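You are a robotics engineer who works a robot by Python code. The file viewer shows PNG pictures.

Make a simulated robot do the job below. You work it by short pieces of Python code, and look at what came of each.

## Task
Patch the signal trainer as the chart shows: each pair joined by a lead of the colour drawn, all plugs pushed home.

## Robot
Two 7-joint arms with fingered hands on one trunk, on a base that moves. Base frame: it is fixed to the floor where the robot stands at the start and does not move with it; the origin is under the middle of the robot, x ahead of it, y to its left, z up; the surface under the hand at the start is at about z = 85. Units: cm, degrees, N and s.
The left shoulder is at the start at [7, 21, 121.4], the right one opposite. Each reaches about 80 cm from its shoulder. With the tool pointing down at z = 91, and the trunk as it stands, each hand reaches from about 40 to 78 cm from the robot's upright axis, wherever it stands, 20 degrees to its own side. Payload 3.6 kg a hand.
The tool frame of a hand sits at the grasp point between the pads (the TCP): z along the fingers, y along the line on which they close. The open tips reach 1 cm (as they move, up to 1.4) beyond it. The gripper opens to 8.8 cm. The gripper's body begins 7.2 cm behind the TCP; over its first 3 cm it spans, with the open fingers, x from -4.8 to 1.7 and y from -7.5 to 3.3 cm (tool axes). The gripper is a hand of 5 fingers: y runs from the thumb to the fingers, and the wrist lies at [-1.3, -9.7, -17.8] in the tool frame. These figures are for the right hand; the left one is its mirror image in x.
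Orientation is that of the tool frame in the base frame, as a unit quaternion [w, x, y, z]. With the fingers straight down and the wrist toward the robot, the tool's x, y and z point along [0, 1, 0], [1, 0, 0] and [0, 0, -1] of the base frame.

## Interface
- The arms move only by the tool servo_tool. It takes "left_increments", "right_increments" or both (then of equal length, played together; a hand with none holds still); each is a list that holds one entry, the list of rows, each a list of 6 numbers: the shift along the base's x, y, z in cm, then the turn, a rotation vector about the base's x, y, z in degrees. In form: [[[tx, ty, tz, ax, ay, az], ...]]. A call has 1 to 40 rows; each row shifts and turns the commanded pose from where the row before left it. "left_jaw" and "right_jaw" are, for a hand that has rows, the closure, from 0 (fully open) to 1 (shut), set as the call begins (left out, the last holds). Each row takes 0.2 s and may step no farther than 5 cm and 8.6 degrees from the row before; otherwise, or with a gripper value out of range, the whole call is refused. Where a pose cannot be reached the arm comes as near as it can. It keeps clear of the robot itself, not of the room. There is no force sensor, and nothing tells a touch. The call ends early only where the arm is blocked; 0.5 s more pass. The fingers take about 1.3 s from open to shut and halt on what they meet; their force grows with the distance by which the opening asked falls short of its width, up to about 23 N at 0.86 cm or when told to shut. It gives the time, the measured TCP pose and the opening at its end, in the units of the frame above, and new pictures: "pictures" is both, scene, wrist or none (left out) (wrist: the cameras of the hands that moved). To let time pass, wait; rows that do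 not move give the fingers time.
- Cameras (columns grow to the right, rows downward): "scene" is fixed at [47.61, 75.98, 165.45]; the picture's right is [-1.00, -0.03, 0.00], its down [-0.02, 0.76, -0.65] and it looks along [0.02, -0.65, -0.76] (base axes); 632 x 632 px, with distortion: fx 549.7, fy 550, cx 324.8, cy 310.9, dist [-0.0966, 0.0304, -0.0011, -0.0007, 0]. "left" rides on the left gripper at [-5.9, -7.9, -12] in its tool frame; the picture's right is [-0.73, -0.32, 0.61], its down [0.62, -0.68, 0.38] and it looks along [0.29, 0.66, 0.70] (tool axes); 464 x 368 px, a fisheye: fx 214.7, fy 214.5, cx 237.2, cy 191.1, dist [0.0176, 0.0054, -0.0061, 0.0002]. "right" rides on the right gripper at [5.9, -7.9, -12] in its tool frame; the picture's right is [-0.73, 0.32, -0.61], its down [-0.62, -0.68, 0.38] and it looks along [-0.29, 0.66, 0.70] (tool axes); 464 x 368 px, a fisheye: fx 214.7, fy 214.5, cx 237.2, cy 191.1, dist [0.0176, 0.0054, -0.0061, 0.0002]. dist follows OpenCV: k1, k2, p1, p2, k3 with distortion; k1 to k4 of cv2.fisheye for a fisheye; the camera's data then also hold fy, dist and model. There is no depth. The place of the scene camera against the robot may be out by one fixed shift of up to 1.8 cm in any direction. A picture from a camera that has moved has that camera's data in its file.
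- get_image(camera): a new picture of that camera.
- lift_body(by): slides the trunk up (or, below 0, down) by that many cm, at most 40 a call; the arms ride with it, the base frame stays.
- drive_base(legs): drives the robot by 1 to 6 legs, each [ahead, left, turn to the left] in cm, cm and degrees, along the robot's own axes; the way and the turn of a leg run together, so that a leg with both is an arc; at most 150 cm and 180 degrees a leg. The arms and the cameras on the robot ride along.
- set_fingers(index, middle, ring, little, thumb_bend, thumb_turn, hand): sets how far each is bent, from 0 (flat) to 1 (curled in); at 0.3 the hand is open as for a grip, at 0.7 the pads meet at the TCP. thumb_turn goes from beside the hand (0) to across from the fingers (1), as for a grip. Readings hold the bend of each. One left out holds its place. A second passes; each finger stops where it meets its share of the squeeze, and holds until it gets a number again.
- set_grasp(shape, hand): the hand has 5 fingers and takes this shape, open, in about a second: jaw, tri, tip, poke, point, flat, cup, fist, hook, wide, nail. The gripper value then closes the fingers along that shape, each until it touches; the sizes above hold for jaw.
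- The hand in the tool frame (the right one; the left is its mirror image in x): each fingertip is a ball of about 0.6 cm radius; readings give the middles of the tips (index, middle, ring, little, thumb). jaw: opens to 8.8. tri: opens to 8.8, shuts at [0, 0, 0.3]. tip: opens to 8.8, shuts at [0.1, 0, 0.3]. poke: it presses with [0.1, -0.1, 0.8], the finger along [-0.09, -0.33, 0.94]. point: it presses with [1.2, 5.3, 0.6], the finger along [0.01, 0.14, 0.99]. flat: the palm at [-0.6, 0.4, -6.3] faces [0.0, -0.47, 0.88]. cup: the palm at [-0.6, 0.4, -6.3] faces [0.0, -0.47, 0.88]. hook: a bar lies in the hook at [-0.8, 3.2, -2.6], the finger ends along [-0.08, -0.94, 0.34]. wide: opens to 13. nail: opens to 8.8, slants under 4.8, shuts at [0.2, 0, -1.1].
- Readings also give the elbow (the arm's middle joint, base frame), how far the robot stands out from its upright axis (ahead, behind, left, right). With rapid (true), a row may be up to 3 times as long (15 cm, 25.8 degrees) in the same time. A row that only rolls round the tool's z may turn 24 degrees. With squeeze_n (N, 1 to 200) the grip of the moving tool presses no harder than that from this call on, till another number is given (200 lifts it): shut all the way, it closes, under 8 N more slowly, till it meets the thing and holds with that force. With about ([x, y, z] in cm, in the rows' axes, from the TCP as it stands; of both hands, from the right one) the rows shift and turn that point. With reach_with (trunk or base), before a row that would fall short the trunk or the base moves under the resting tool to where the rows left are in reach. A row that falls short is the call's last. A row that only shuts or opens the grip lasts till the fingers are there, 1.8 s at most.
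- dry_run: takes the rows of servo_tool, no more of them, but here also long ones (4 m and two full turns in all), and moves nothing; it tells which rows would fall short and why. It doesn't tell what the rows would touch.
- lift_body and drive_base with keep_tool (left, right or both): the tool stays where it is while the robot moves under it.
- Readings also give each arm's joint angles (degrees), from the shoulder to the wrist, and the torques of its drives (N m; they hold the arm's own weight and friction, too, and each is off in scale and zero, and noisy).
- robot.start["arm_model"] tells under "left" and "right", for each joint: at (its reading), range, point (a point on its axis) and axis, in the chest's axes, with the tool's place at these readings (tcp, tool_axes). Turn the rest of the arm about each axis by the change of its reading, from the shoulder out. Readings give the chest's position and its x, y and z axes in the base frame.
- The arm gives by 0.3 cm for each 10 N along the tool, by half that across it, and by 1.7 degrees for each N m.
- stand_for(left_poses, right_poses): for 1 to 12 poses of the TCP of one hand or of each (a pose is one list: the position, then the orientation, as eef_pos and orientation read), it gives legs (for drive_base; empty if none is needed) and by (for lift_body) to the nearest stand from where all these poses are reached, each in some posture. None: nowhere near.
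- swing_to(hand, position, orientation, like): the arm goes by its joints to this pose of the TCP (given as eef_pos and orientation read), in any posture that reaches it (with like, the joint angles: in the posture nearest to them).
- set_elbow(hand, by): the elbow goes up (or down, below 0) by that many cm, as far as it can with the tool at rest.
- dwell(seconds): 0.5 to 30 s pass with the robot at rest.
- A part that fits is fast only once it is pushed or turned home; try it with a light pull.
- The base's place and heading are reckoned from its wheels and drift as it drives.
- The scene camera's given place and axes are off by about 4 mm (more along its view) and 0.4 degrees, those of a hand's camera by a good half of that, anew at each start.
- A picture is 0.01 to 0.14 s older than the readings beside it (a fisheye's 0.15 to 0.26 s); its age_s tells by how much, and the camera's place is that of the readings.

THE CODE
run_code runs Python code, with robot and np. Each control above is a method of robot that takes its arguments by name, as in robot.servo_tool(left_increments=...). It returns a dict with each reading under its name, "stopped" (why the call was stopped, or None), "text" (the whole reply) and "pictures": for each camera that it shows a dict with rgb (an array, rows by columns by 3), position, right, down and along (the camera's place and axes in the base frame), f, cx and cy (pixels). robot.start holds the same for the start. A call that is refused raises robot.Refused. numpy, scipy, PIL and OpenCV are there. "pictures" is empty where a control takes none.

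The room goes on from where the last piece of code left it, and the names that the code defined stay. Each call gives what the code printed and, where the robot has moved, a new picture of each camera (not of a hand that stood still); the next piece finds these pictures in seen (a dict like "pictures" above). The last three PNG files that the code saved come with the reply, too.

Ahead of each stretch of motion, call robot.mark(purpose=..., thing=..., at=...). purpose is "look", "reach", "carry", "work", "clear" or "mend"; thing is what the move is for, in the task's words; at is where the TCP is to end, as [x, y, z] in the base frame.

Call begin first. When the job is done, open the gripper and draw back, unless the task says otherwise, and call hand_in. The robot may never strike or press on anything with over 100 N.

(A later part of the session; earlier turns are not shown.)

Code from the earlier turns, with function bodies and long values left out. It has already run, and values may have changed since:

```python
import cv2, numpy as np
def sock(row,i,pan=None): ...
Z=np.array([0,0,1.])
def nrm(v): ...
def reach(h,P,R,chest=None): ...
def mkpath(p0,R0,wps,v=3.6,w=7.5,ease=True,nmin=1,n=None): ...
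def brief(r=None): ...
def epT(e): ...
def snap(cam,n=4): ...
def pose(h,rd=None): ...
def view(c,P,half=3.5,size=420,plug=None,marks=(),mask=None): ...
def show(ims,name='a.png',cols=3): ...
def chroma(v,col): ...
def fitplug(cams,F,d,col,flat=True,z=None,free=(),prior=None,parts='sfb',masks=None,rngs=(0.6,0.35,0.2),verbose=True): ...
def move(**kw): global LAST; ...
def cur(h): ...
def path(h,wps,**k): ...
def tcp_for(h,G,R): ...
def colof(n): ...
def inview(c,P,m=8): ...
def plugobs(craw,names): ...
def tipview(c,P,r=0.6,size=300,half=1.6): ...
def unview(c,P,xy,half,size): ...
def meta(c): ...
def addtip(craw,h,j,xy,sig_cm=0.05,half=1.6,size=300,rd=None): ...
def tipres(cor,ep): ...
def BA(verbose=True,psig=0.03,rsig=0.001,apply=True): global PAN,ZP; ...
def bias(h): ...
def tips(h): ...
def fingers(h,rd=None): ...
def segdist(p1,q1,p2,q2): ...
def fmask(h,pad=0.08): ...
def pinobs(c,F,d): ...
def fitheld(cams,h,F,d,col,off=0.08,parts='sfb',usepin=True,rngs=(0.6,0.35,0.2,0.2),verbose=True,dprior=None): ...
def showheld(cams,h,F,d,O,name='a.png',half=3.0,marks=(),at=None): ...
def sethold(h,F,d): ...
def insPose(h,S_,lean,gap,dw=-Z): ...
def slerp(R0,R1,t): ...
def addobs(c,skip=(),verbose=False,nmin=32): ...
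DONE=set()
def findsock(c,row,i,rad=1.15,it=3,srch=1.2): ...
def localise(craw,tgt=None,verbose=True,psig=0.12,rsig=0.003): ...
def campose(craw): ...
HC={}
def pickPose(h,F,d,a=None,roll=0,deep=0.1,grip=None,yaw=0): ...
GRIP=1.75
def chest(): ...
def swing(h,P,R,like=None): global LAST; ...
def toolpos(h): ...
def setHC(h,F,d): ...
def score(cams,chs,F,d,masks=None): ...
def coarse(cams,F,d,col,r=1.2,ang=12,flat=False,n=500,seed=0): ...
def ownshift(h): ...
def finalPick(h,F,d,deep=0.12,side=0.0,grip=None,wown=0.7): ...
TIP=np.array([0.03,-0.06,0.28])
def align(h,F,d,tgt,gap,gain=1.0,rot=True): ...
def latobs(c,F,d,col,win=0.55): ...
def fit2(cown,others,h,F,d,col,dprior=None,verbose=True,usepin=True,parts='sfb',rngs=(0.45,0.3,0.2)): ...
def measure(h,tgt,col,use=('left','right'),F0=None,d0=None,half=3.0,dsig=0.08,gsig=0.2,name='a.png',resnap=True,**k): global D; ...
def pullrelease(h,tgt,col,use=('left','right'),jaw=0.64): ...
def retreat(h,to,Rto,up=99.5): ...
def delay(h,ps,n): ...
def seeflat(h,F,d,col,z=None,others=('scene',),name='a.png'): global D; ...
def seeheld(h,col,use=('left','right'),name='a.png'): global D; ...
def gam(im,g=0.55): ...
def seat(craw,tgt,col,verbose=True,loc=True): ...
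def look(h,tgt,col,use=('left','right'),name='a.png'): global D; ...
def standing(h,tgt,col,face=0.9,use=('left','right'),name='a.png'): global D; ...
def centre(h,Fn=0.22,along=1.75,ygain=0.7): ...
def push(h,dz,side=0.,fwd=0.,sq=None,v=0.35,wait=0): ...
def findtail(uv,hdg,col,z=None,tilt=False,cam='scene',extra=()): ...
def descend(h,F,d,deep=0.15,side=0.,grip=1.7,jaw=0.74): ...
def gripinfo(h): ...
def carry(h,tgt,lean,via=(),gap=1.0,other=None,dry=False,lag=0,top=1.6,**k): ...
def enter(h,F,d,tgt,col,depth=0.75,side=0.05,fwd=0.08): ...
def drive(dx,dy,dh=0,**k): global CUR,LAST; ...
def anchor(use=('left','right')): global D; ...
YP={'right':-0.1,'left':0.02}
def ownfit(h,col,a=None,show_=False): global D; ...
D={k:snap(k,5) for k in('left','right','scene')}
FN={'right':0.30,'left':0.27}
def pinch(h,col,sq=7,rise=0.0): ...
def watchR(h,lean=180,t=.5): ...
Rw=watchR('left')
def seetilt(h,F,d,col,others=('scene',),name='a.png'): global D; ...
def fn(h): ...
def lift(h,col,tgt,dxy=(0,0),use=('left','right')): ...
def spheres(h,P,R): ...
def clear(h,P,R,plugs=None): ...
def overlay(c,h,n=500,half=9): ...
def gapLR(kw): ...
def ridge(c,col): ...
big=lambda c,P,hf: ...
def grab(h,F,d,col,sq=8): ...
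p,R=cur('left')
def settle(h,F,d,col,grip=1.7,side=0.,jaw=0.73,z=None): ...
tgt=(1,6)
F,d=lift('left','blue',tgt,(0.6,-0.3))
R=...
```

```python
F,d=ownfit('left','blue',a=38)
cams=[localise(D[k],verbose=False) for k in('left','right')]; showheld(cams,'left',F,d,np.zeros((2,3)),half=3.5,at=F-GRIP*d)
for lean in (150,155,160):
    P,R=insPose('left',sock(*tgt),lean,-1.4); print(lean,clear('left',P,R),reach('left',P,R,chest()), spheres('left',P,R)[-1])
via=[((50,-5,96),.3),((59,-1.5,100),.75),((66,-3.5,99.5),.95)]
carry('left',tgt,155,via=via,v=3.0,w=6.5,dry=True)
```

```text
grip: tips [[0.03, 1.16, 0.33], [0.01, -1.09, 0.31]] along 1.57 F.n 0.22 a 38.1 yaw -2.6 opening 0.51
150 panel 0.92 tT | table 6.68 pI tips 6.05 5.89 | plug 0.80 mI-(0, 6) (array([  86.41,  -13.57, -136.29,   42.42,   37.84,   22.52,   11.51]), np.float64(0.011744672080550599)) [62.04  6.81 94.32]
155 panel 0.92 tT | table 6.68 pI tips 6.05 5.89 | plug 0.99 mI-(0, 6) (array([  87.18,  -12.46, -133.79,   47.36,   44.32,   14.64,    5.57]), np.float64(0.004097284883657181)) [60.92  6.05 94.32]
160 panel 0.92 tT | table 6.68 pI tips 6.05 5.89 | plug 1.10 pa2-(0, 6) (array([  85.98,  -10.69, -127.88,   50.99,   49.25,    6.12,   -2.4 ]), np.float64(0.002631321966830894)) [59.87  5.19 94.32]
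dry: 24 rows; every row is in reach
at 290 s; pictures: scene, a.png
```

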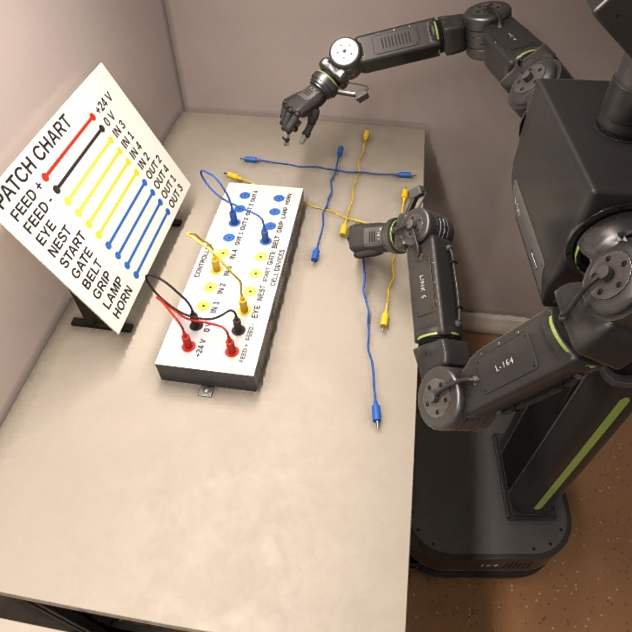

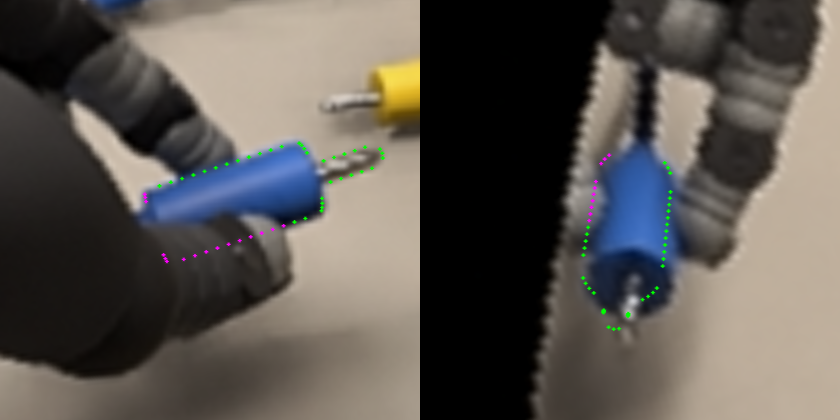

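```python
if carry('left',tgt,155,via=via,v=3.0,w=6.5):
    F,d=measure('left',tgt,'blue')
```

```text
dry: 24 rows; every row is in reach
left n 24 at [70.06 -6.27 94.22] err [ 0.25  0.18 -0.03] [0.05 0.32 0.06] open 0.41 elbow [44.35, 28.37, 118.65] stopped None
  q [89.0, -8.5, -125.9, 52.7, 22.3, 10.8, 22.3]
  own n 22 med 0.15 sd [0.01 0.01 0.02] [0.7  0.55]
    left p0.3:+0.04 p0.5:-0.01 p0.6:-0.00 p0.8:-0.02 p0.9:-0.00 p1.1:-0.01 p1.2:-0.00
    right b-2.5:-0.03 b-2.3:-0.01 b-0.5:+0.02 b-0.3:+0.03 b-0.1:+0.03 p0.5:+0.00 p0.6:-0.01 p0.8:-0.01 p0.9:-0.00 p1.1:-0.00 p1.2:-0.01
  cam-tool [-1.21  0.05  1.43] [-0.798, 0.02, 0.602] | TIP-SOCKET [-0.06 -0.18  1.01] face 2.41 tilt [-2.81 -2.89]
  grip: tips [[0.06, 1.01, 0.46], [-0.1, -1.13, 0.3]] along 1.58 F.n 0.41 a 37.0 yaw 1.1 opening 0.41
at 296 s; pictures: scene, left, a.png
```

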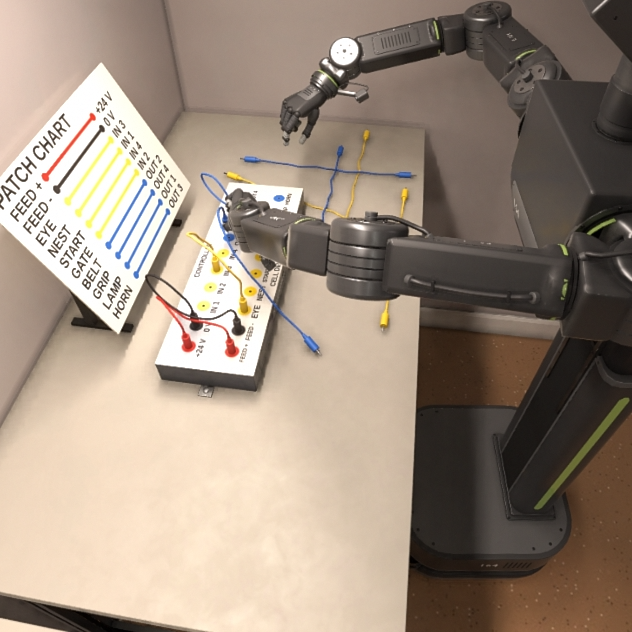

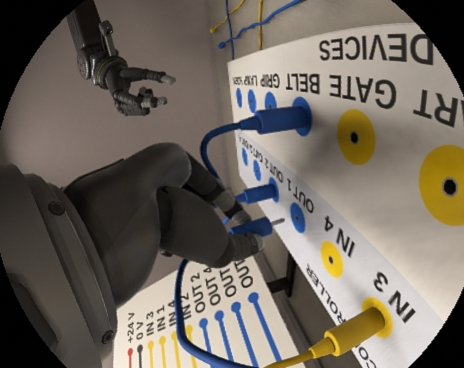

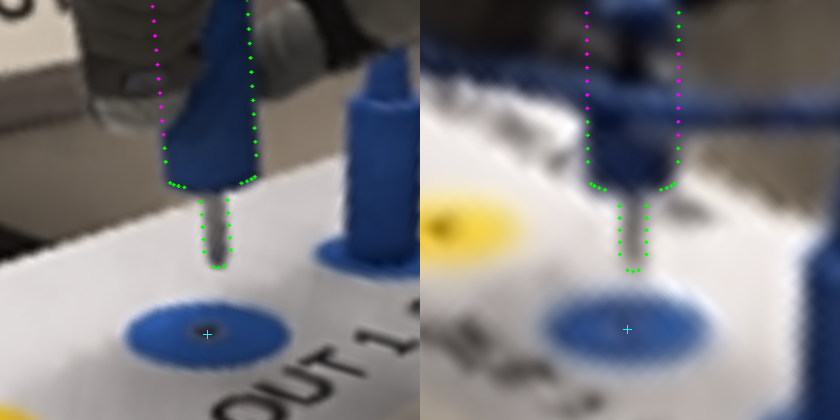

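```python
move(left=path('left',[align('left',F,d,tgt,0.35,.8)],v=.4,w=3))
F,d=measure('left',tgt,'blue',dsig=.04,gsig=.08); print(clear('left',*pose('left')))
```

```text
left n 4 at [69.84 -6.16 93.61] err [0.1  0.23 0.02] [ 0.23  0.39 -0.04] open 0.41 elbow [44.5, 28.17, 118.47] stopped None
  own n 21 med 0.17 sd [0.02 0.02 0.02] [1.08 0.84]
    left p0.3:+0.00 p0.5:-0.00 p0.6:-0.01 p0.8:-0.00 p0.9:-0.01 p1.1:+0.01 p1.2:-0.01
    right b-0.1:+0.03 p0.5:-0.01 p0.7:-0.00 p0.8:+0.00 p1.0:+0.00 p1.1:-0.00 p1.3:-0.01
  cam-tool [-1.19  0.05  1.45] [-0.783, 0.02, 0.622] | TIP-SOCKET [0.05 0.01 0.44] face 1.84 tilt [ 0.48 -1.24]
  grip: tips [[0.06, 1.01, 0.46], [-0.1, -1.13, 0.3]] along 1.58 F.n 0.40 a 38.5 yaw 1.2 opening 0.41
panel 2.74 tI | table 8.25 pI tips 7.71 7.75 | plug 1.78 mI-(0, 6)
at 297 s; pictures: scene, left, a.png
```

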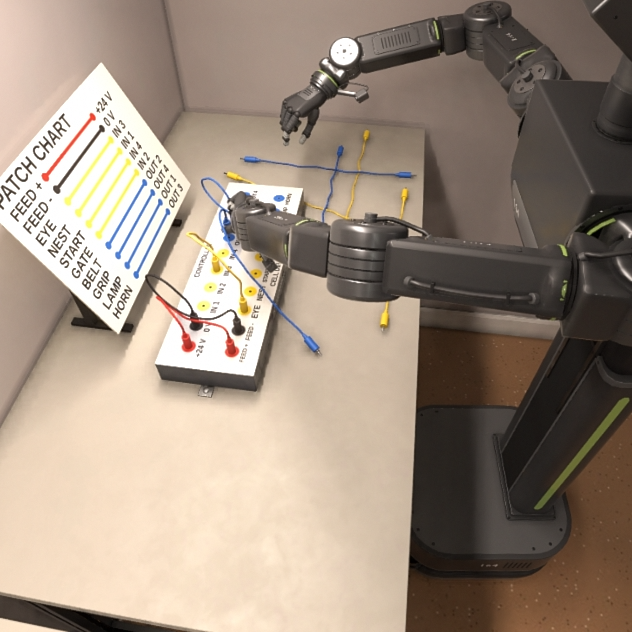

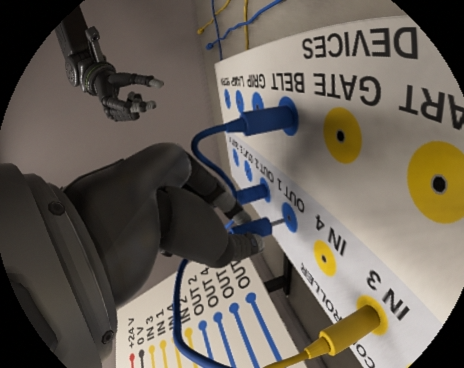

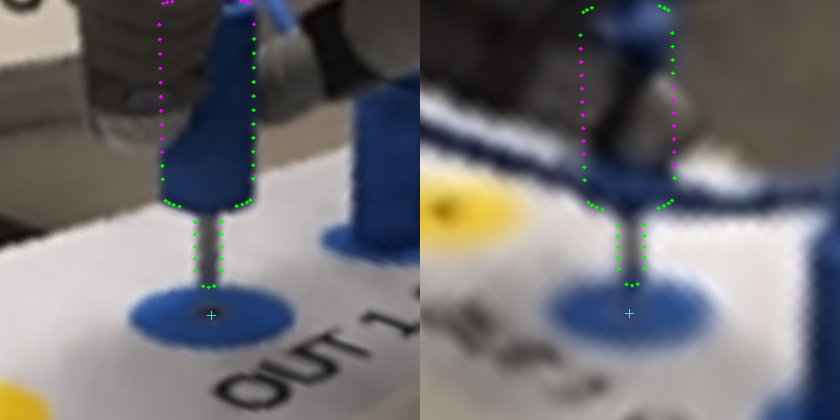

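```python
enter('left',F,d,tgt,'blue',depth=0.85,side=0.0)
```

```text
torques before [10.42, 0.14, 3.71, -2.51] tool [-0.33  0.25  3.67]
left n 5 at [69.69 -6.31 92.49] err [-0.07  0.12  0.19] [0.16 0.82 0.28] open 0.26 elbow [43.96, 27.8, 117.34] stopped None
  gap by top rim [(-0.5, -0.24, 1), (0.5, 0.84, 27)] view hdg -52
  gap by top rim [(-0.5, 0.5, 5), (0.5, 0.72, 10)] view hdg 44
  tips [[0.06, 1.01, 0.46], [0.12, -1.0, 0.3]] torques [7.88, -0.73, 1.08, -1.62] tips-socket [[-0.59, -0.99, 2.35], [0.11, 0.9, 2.5]] tool [-0.57  0.09  2.59]
at 299 s; pictures: scene, left, a.png
```

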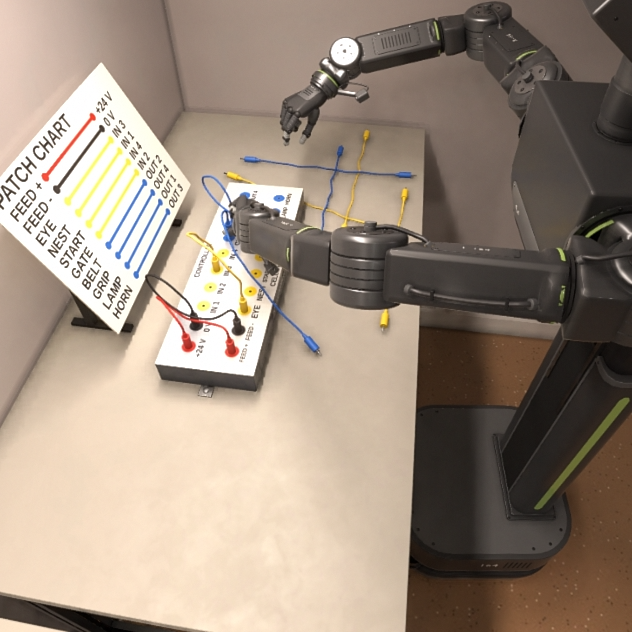

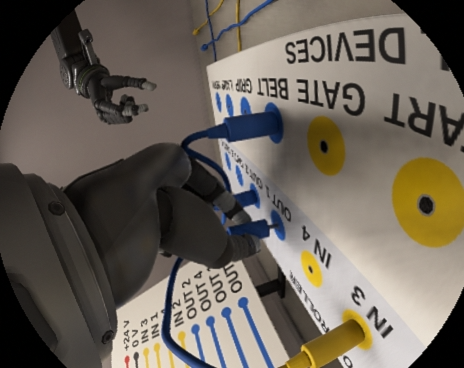

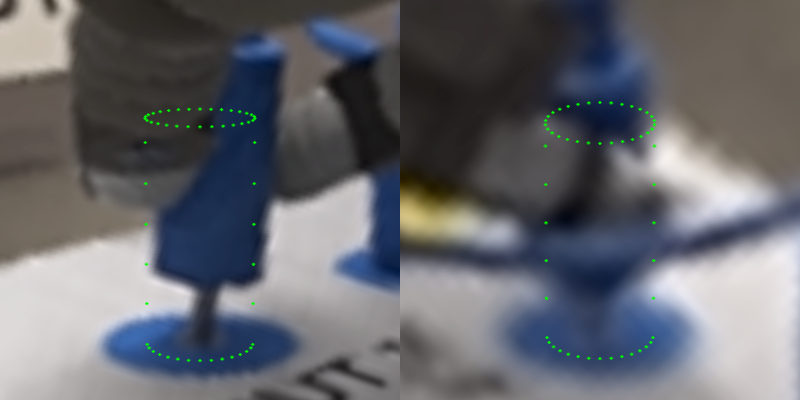

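```python
def nudge(h,v,sq=None,vel=0.3):
    p,R=cur(h); k={} if sq is None else {h+'_jaw':1.0,'squeeze_n':sq}
    move(**{h:mkpath(p,R,[(p+np.array(v,float),R)],v=vel)},**k)
nudge('left',[0.3,0.24,-0.25])
look('left',tgt,'blue')
```

```text
left n 4 at [70.02 -6.05 92.32] err [-0.04  0.14  0.27] [0.11 0.83 0.13] open 0.33 elbow [44.24, 27.92, 116.29] stopped None
  gap by top rim [(-0.5, 0.2, 0), (0.5, 0.6, 34)] view hdg -54
  gap by top rim [(-0.5, 0.5, 5), (0.5, 0.72, 12)] view hdg 44
  tips [[0.06, 1.01, 0.46], [-0.05, -1.04, 0.34]] torques [7.64, 1.56, 0.85, -2.14] tips-socket [[-0.33, -0.77, 2.14], [0.32, 1.18, 2.14]] tool [-0.3   0.31  2.39]
at 300 s; pictures: scene, a.png
```

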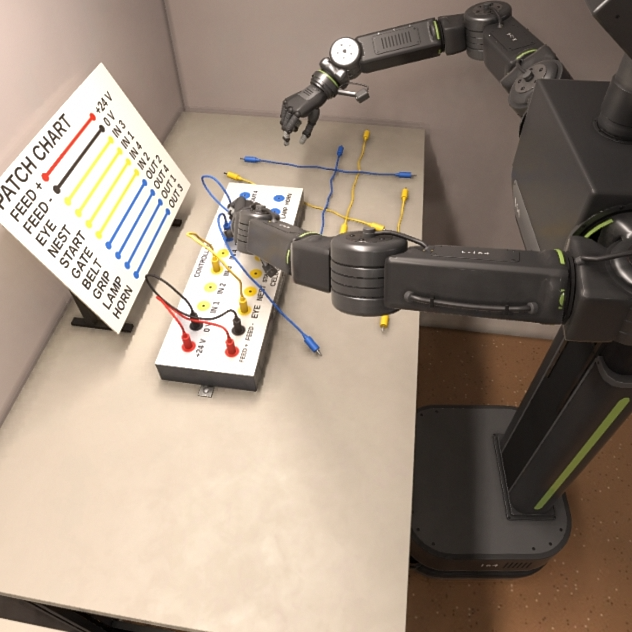

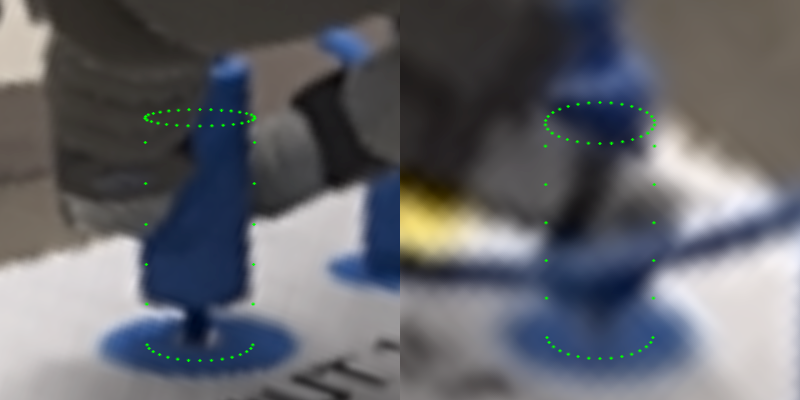

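```python
push('left',1.15,0.08,0.15,sq=200,wait=1)
look('left',tgt,'blue'); print(clear('left',*pose('left')))
```

```text
left n 6 at [70.05 -6.11 91.62] err [-0.18  0.07  0.72] [-0.25  0.9   0.08] open 0.18 elbow [44.12, 28.0, 114.84] stopped None
  gap by top rim [(-0.5, 0.1, 1), (0.5, 0.02, 41)] view hdg -54
  gap by top rim [(-0.5, -0.04, 4), (0.5, 0.12, 11)] view hdg 44
  tips [[0.06, 1.01, 0.46], [0.08, -0.8, 0.14]] torques [3.93, 2.57, -2.7, -1.93] tips-socket [[-0.22, -0.87, 1.41], [0.26, 0.89, 1.62]] tool [-0.2   0.21  1.64]
panel 0.76 tT | table 6.31 pI tips 5.74 5.73 | plug 0.94 mI-(0, 6)
at 302 s; pictures: scene, left, a.png
```

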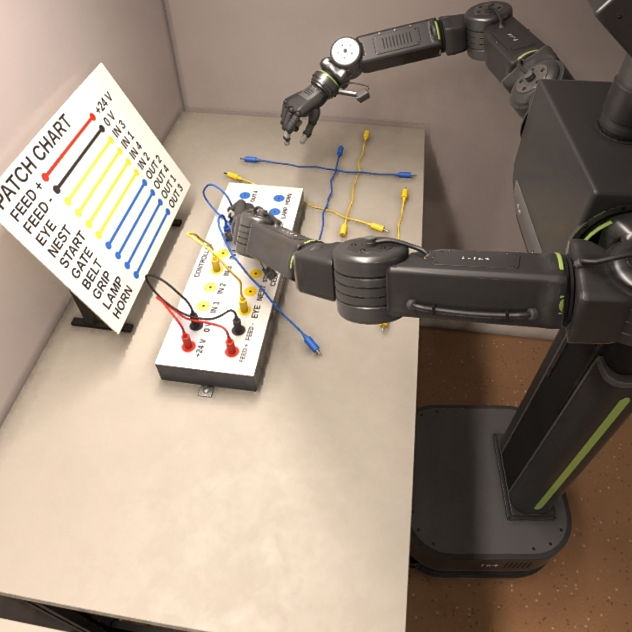

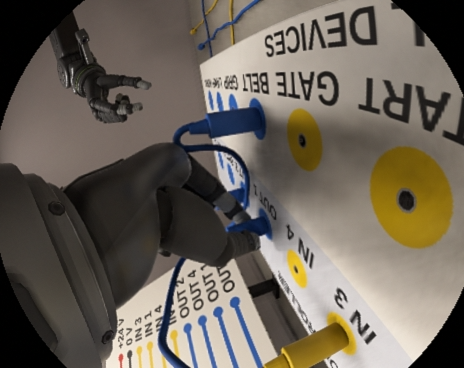

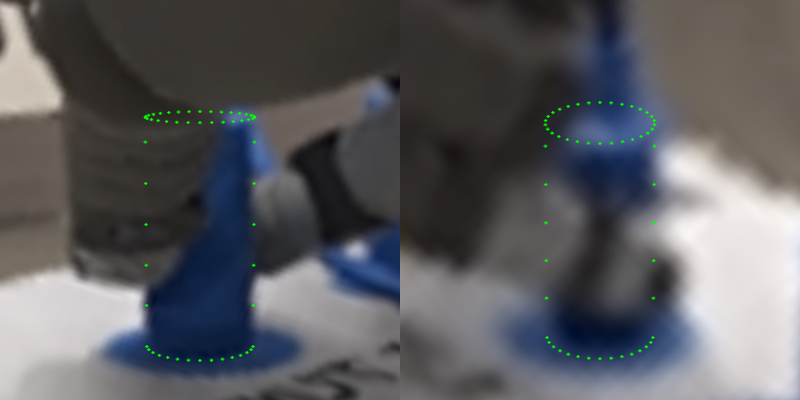

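```python
pullrelease('left',tgt,'blue',jaw=0.68); DONE.add(tgt)
def tail3(uv,hdg,col,other,name='b.png',dip=8):
    F,d,im=findtail(uv,hdg,col)
    cs=localise(snap('scene',3),verbose=False); co=localise(snap(other,5),verbose=False)
    d=nrm(d-Z*np.tan(np.radians(dip))); F=F+[0,0,.05]
    F,d=coarse([cs,co],F,d,col,r=.3,ang=8,n=300)
    F,d=fitplug([cs,co],F,d,col,flat=False,prior=lambda F,d:[(min(F[2]-.62,(F+1.35*d)[2]-.2)-85.1)/.05],rngs=(.4,.3,.25)); print('dip %.1f'%np.degrees(np.arcsin(d[2])))
    show([view(cs,F-1.3*d,4,400,plug=(F,d)),view(co,F-1.3*d,4,400,plug=(F,d)),view(cs,F-8*d,14,400)],name); return F,d
FT,dT=tail3((311,345),132,'blue','right')
```

```text
left n 4 at [70.12 -6.17 91.81] err [-0.02 -0.04 -0.04] [0.13 0.67 0.02] open 0.13 elbow [43.83, 28.78, 115.45] stopped None
 pull torques [11.75, 1.01, 3.39, -3.41]
left n 1 at [70.27 -5.9  91.91] err [0.13 0.23 0.06] [0.05 0.58 0.13] open 3.21 elbow [43.83, 28.78, 115.45] stopped None
  gap by top rim [(-0.5, 0.22, 17), (0.5, 0.38, 25)] view hdg -55
  gap by top rim [(-0.5, 0.86, 1), (0.5, -0.06, 9)] view hdg 44
  tips [[0.04, 2.25, 0.35], [0.04, -2.08, 0.31]] torques [10.05, -1.43, 3.05, -1.39] tips-socket [[-0.58, -1.75, 1.75], [1.08, 2.25, 1.8]] tool [0.02 0.43 1.95]
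F [51.89 17.64 85.72] d [-0.603, 0.798, -0.0] hdg 127.1 {} n [38] med px [0.05] sd [0.03 0.03 0.  ] [0.99 0.17]
F [51.75 17.99 85.85] d [-0.653, 0.675, -0.344] hdg 134.0 {} n [38, 38] med px [0.07, 0.14] sd [0.02 0.03 0.03] [1.11 1.29]
dip -20.1
at 305 s; pictures: scene, left, a.png, b.png
```

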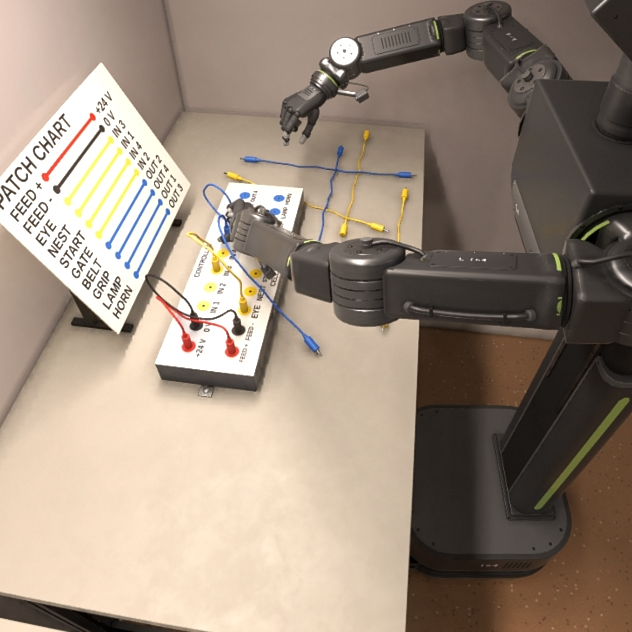

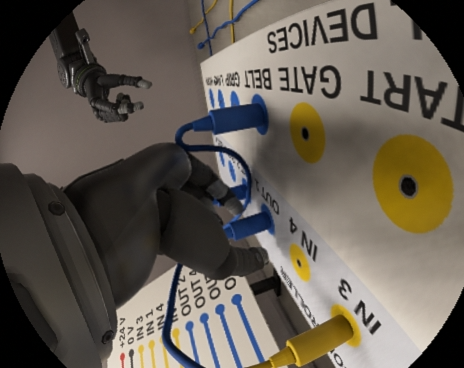

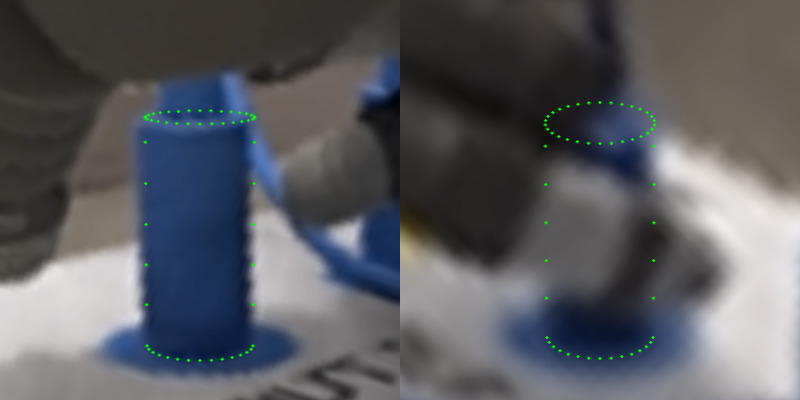

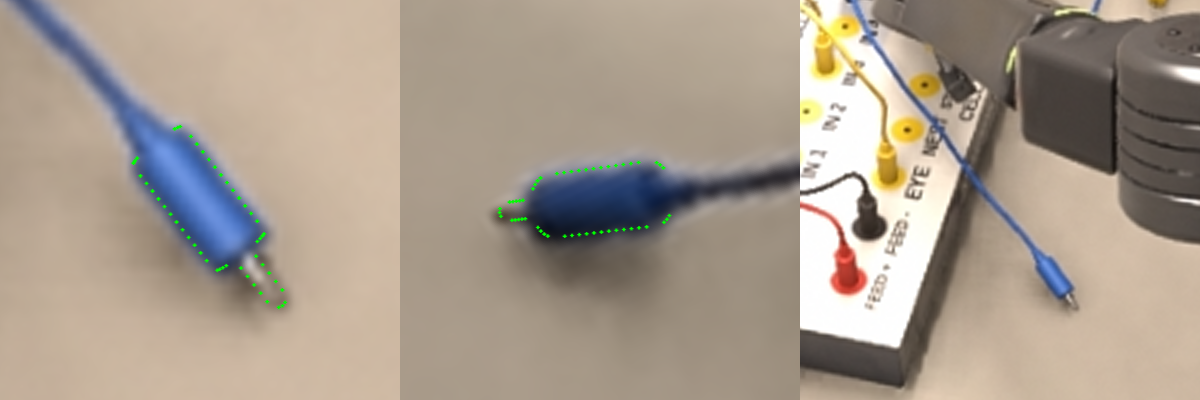

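```python
for a,roll,yaw in [(32,0,0),(32,6,0),(32,6,-6),(36,6,-6)]:
    P,R=pickPose('right',FT,dT,a=a,roll=roll,yaw=yaw); print(a,roll,yaw,clear('right',P,R),reach('right',P,R,chest()))
Pk,Rk=pickPose('right',FT,dT,a=33,roll=6,yaw=-4); upk=nrm(Z-dT*dT[2])
p,R=cur('left')
psL=path('left',[(p+[-1.6,1.0,3.2],R),(np.array([62,-1,102.]),slerp(R,Rw,.15)),(np.array([53,16,106.]),slerp(R,Rw,.55)),(np.array([51,32,104.]),slerp(R,Rw,.9)),(np.array([52,42,101.]),Rw)],v=4.4)
p,R=cur('right')
psR=path('right',[(np.array([51,-10,100.]),slerp(R,Rk,.4)),(np.array([51,11,97.]),slerp(R,Rk,.9)),(Pk+5*upk,Rk),(Pk+1.3*upk,Rk)],v=4.2)
kw=dict(left=psL,right=delay('right',psR,5)); print(len(psL),len(psR),gapLR(kw)); move(dry=True,**kw)
def pathclear(h,ps):
    for P,R in ps: print(P.round(1),clear(h,P,R))
pathclear('left',psL[:7])
```

```text
32 0 0 panel 1.78 mL | table 2.39 iT tips 0.63 0.63 | plug 5.45 mL-(0, 2) (array([ 41.82,  27.16, -63.42, 105.06,  45.84, -61.28,  24.77]), np.float64(0.003756391102959447))
32 6 0 panel 2.10 mL | table 2.07 iT tips 0.83 0.45 | plug 5.68 mL-(0, 2) (array([ 40.1 ,  29.74, -63.66, 106.7 ,  45.21, -54.22,  22.05]), np.float64(0.0026588225043283533))
32 6 -6 panel 2.38 mL | table 2.07 iT tips 0.83 0.45 | plug 5.95 mL-(0, 2) (array([ 36.22,  28.64, -60.67, 109.18,  37.47, -57.63,  28.73]), np.float64(0.003522982680159208))
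36 6 -6 panel 1.98 mL | table 2.03 iT tips 0.82 0.45 | plug 5.67 mL-(0, 2) (array([ 36.82,  29.78, -60.73, 107.73,  42.81, -54.39,  27.62]), np.float64(0.002850708842616846))
16 15 18.5
dry: 20 rows; every row is in reach
[69.4 -5.7 93.5] panel 2.68 tI | table 8.18 pI tips 7.65 7.69 | plug 0.50 tI-(1, 6)
[67.5 -4.5 96.6] panel 5.72 tT | table 9.00 tI tips 10.73 10.69 | plug 2.78 pI-(0, 6)
[64.7 -3.  99.8] panel 8.78 tT | table 9.00 tI tips 13.97 13.75 | plug 5.02 tI-(0, 6)
[ 62.1  -1.1 102. ] panel 10.91 tT | table 9.00 tI tips 16.25 15.88 | plug 7.49 tI-(0, 6)
[ 59.8   1.6 103.3] panel 12.12 tT | table 9.00 tI tips 17.67 17.09 | plug 10.21 tI-(0, 6)
[ 57.5   5.1 104.4] panel 13.26 tT | table 9.00 tI tips 18.90 18.13 | plug 12.39 tT-(0, 2)
[ 55.4   9.  105.3] panel 14.58 tT | table 9.00 tI tips 19.86 18.93 | plug 13.18 tT-(0, 2)
at 305 s; pictures: scene
```

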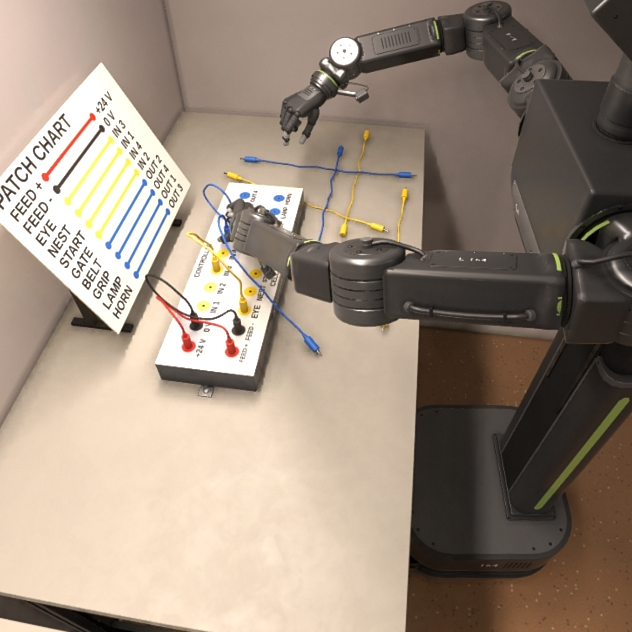

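```python
Pk,Rk=pickPose('right',FT,dT,a=33,roll=5,yaw=0)
p,R=cur('left')
psL=path('left',[(p+[-2.3,1.0,2.7],R),(np.array([62,-2,101.5]),slerp(R,Rw,.15)),(np.array([53,14,106.]),slerp(R,Rw,.55)),(np.array([51,32,104.]),slerp(R,Rw,.9)),(np.array([52,42,101.]),Rw)],v=4.4)
p,R=cur('right')
psR=path('right',[(np.array([51,-10,100.]),slerp(R,Rk,.4)),(np.array([51,11,97.]),slerp(R,Rk,.9)),(Pk+5*upk,Rk),(Pk+1.3*upk,Rk)],v=4.2)
kw=dict(left=psL,right=delay('right',psR,5))
if move(dry=True,**kw):
    robot.mark(purpose="reach",thing="free plug of the blue lead",at=Pk.tolist())
    move(**kw,right_jaw=.69); brief()
    F,d=seetilt('right',FT,dT,'blue',('left','scene')); setHC('right',F,d); gripinfo('right')
```

```text
dry: 20 rows; every row is in reach
left n 20 at [ 51.94  42.03 101.02] err [-0.06  0.03  0.02] [-0.1   0.13  0.3 ] open 2.65 elbow [14.78, 66.05, 119.06] stopped None
right n 20 at [52.7  17.12 87.73] err [-0.    0.05 -0.12] [0.01 0.01 0.04] open 2.66 elbow [34.35, -20.86, 103.08] stopped None
t 310.0 stopped None base [7.3, 13.93, 0.0] chest z 121.47
left [51.74, 41.49, 101.02] open 2.65 q [130.4, 95.7, -142.6, 127.1, 91.4, -26.3, -19.7] elbow [14.78, 66.05, 119.06]
right [52.38, 16.58, 87.73] open 2.66 q [45.1, 31.7, -68.8, 107.8, 47.5, -52.4, 26.7] elbow [34.35, -20.86, 103.08]
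  F [51.72 17.81 85.68] d [-0.665, 0.645, -0.376] hdg 135.9 dip -22.1 pin z 85.15 offs [[0.11, -0.0, 0.06], [-0.06, -0.04, -0.02], [-0.04, 0.04, -0.05]]
  ownshift [ 0.12 -0.07  0.  ] yaw off -1.9 a 34.8
  grip: tips [[-0.03, 1.98, 0.2], [0.02, -2.12, 0.31]] along 1.85 F.n 1.38 a 34.8 yaw -1.9 opening 2.66
at 310 s; pictures: scene, right, left, a.png
```

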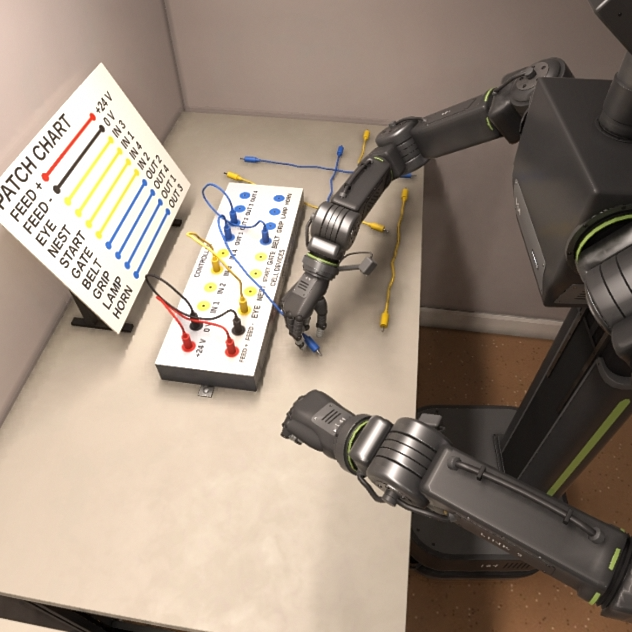

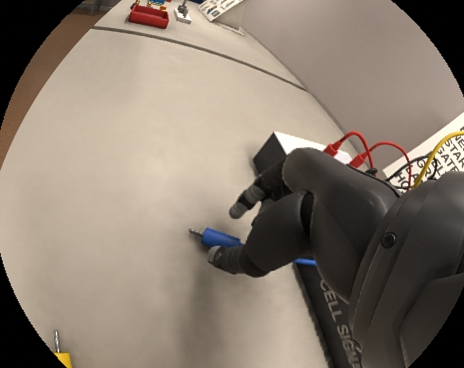

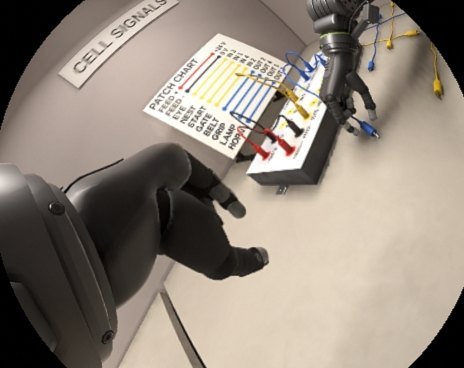

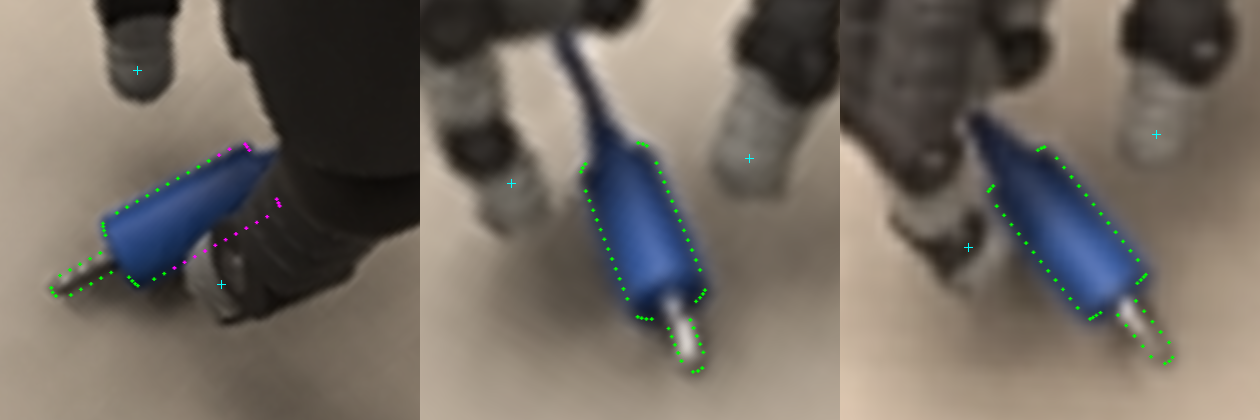

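```python
def grabtilt(h,F,d,col,others,Fn=0.2,sq=8):
    for it in range(2):
        P,R=centre(h,Fn=Fn if it==0 else Fn-.03,along=1.7,ygain=0.9); print('  go',P-cur(h)[0],clear(h,P+bias(h),R))
        move(**{h:path(h,[(P,R)],v=0.5),h+'_jaw':.73})
        F,d=seetilt(h,F,d,col,others); setHC(h,F,d); gripinfo(h)
        Ft,dt=HC[h]
        if 0.1<fn(h)<0.37 and 1.4<(Ft-TIP)@dt<2.1:
            p,R=cur(h); move(**{h:[(p,R)],h+'_jaw':1.0},squeeze_n=sq)
            return seeheld(h,col,(h,)+tuple(others))
    print('NOT CLOSED'); return F,d
F,d=grabtilt('right',F,d,'blue',('left','scene'))
```

```text
go [ 0.15 -0.34 -1.15] panel 2.06 mL | table 2.07 iT tips 0.74 0.43 | plug 5.72 mL-(0, 2)
right n 4 at [52.86 16.88 86.54] err [ 0.01  0.15 -0.16] [-0.09  0.06  0.01] open 2.14 elbow [34.09, -20.7, 102.54] stopped None
  F [51.69 17.72 85.63] d [-0.681, 0.652, -0.333] hdg 136.2 dip -19.5 pin z 85.16 offs [[0.05, 0.0, 0.07], [-0.03, -0.05, -0.01], [-0.02, 0.04, -0.06]]
  ownshift [ 0.03 -0.14 -0.04] yaw off -2.0 a 32.2
  grip: tips [[0.0, 1.77, 0.42], [0.01, -1.75, 0.33]] along 1.55 F.n 0.30 a 32.1 yaw -2.0 opening 2.14
right n 1 at [52.87 16.89 86.54] err [ 0.02  0.16 -0.16] [-0.09  0.06  0.01] open 0.76 elbow [34.09, -20.7, 102.54] stopped None
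  F [51.58 17.74 85.83] cam-tool [ 1.45 -0.27  0.99] [0.857, -0.094, 0.507]
  grip: tips [[0.14, 0.95, 0.29], [0.05, -1.14, 0.19]] along 1.56 F.n 0.11 a 30.5 yaw -5.4 opening 0.76
at 313 s; pictures: scene, right, a.png
```

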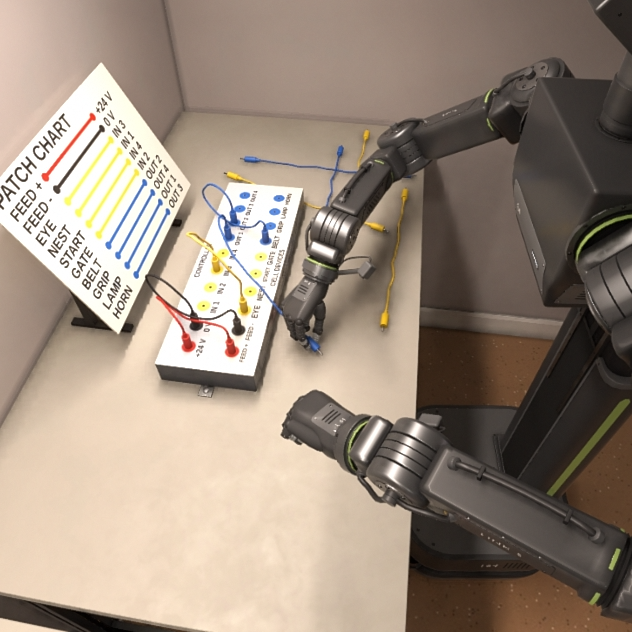

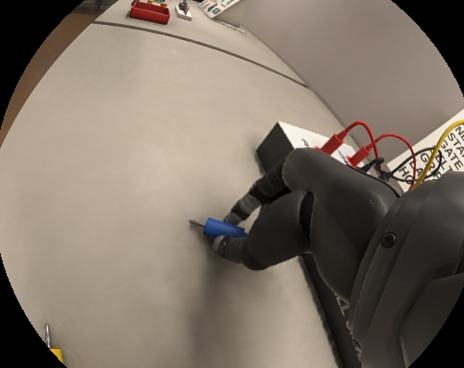

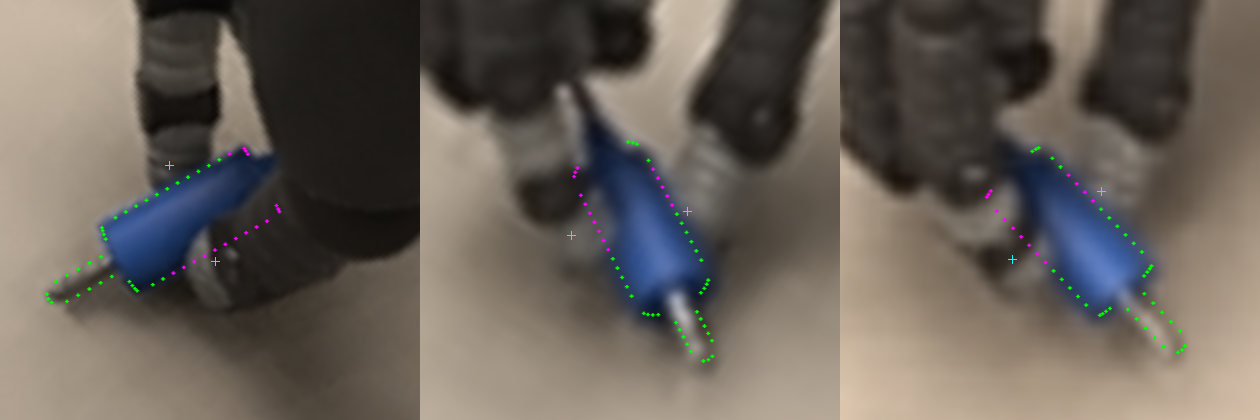

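```python
tgt=(0,8)
F,d=lift('right','blue',tgt,(0.3,-1.5),use=('right','left','scene'))
for lean in (180,190):
    P,R=insPose('right',sock(*tgt),lean,-1.4); print(lean,clear('right',P,R),reach('right',P,R,chest()))
```

```text
right n 7 at [53.06 15.21 91.08] err [-0.09 -0.02 -0.12] [-0.09  0.06  0.01] open 0.76 elbow [35.05, -22.19, 104.62] stopped None
  F [51.85 16.34 90.4 ] cam-tool [ 1.41 -0.24  1.08] [0.85, -0.086, 0.519]
  grip: tips [[0.14, 0.95, 0.29], [0.05, -1.14, 0.19]] along 1.57 F.n 0.19 a 31.3 yaw -4.9 opening 0.76
180 panel 0.87 tT | table 5.53 cam tips 6.16 5.84 | plug 5.20 pI-(0, 6) (array([ 51.85,  75.48, -83.2 , 103.22,  15.66,   9.58, -12.35]), np.float64(0.004641232226455161))
190 panel 0.87 tT | table 5.53 cam tips 6.16 5.84 | plug 5.75 pI-(0, 6) (array([ 66.18,  74.06, -98.59,  96.15,   5.4 ,  23.58,  -3.13]), np.float64(0.014539056448213399))
at 315 s; pictures: scene, right, a.png
```

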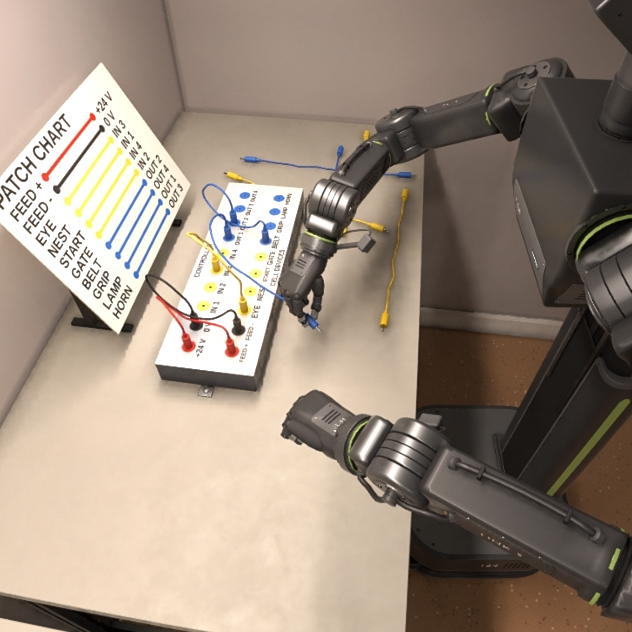

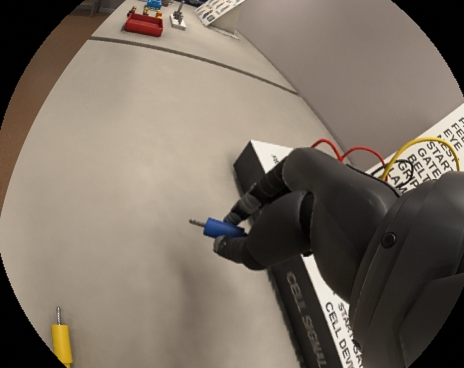

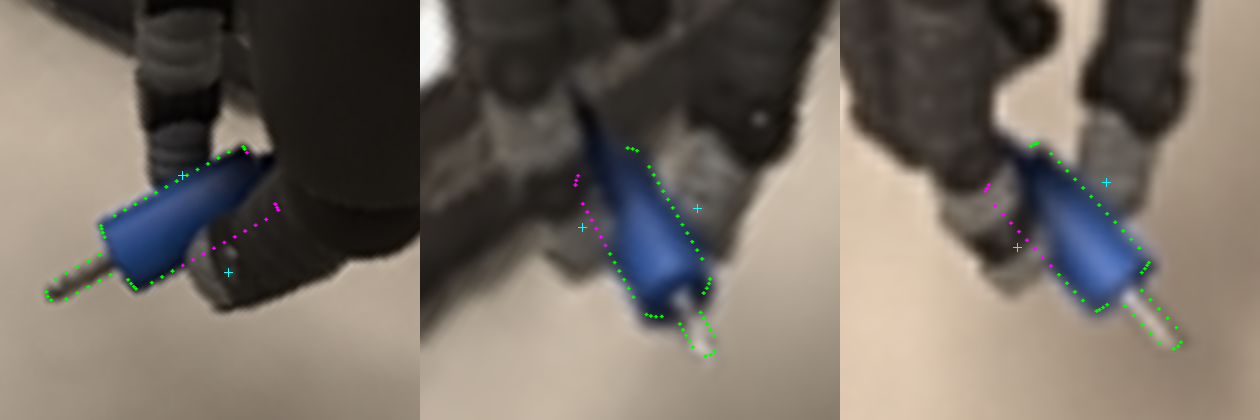

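```python
psL=path('left',[(np.array([54,14,99.]),Rw)],v=2.8)
if carry('right',tgt,182,via=[((52,6,99),.3),((54,-6,101.5),.7),((58.5,-14,99.5),.95)],other=('left',psL),v=3.0,w=6.5):
    F,d=measure('right',tgt,'blue')
```

```text
dry: 16 rows; every row is in reach
left n 16 at [54.24 14.41 98.97] err [ 0.24  0.41 -0.03] [-0.06  0.11  0.05] open 2.65 elbow [39.54, 52.19, 119.64] stopped None
right n 16 at [ 61.57 -14.99  94.15] err [ 0.03 -0.2  -0.11] [0.31 0.03 0.05] open 0.74 elbow [20.49, -36.02, 113.81] stopped None
  q [28.8, 75.0, -52.7, 105.0, 144.4, -13.4, -144.3]
  own n 20 med 0.22 sd [0.02 0.01 0.03] [0.79 1.24]
    right p0.2:+0.28 p0.5:-0.30 p0.7:+0.03 p0.8:+0.02 p1.0:+0.01 p1.1:-0.00 p1.3:-0.00
    left b-0.7:-0.00 b-0.5:-0.00 b-0.3:+0.06 b-0.1:-0.01 p0.5:-0.02 p0.6:-0.02 p0.8:+0.01 p0.9:+0.00 p1.1:+0.01 p1.2:-0.00
  cam-tool [ 1.51 -0.16  1.14] [0.875, -0.056, 0.481] | TIP-SOCKET [ 0.03 -0.17  0.78] face 2.18 tilt [-2.69  2.02]
  grip: tips [[0.14, 0.95, 0.29], [0.03, -1.06, 0.19]] along 1.68 F.n 0.27 a 28.8 yaw -3.2 opening 0.74
at 319 s; pictures: scene, right, left, a.png
```

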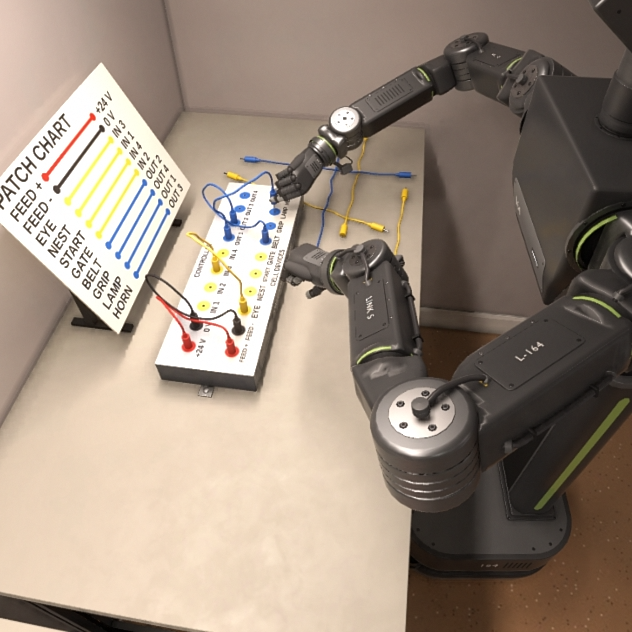

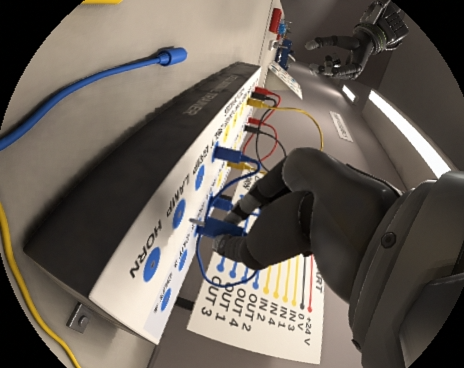

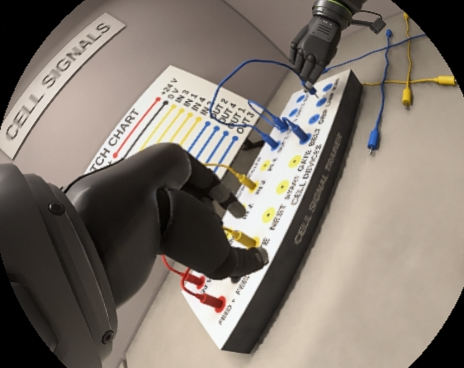

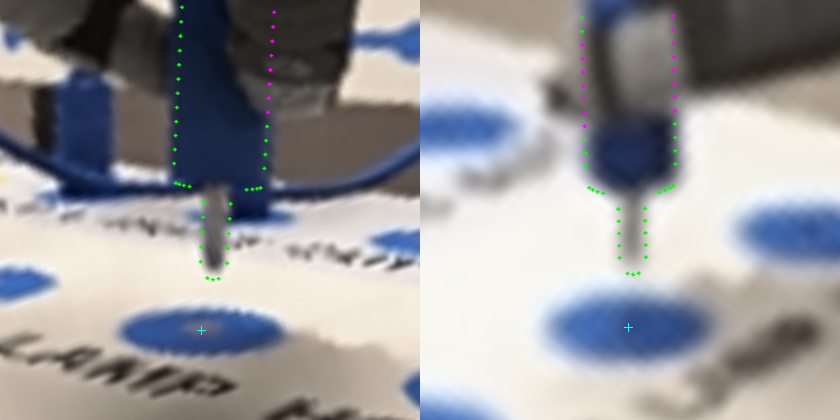

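```python
move(right=path('right',[align('right',F,d,tgt,0.2,.7)],v=.4,w=3))
F,d=measure('right',tgt,'blue',dsig=.03,gsig=.06)
```

```text
right n 4 at [ 61.49 -14.51  93.55] err [ 0.09  0.03 -0.12] [0.37 0.14 0.02] open 0.74 elbow [20.08, -35.8, 112.19] stopped None
  own n 15 med 0.20 sd [0.02 0.02 0.03] [0.94 1.  ]
    right p0.5:-0.01 p0.6:+0.01 p0.8:-0.01 p0.9:+0.01 p1.1:-0.01 p1.2:-0.00
    left b-0.5:+0.01 b-0.3:+0.01 b-0.1:+0.00 p0.5:-0.03 p0.7:-0.02 p0.8:-0.01 p1.0:+0.01 p1.1:+0.02 p1.3:+0.02
  cam-tool [ 1.41 -0.14  1.03] [0.872, -0.086, 0.482] | TIP-SOCKET [-0.02  0.08  0.37] face 1.77 tilt [-0.77 -1.08]
  grip: tips [[0.14, 0.95, 0.29], [0.03, -1.06, 0.19]] along 1.54 F.n 0.22 a 28.8 yaw -4.9 opening 0.74
at 321 s; pictures: scene, right, a.png
```

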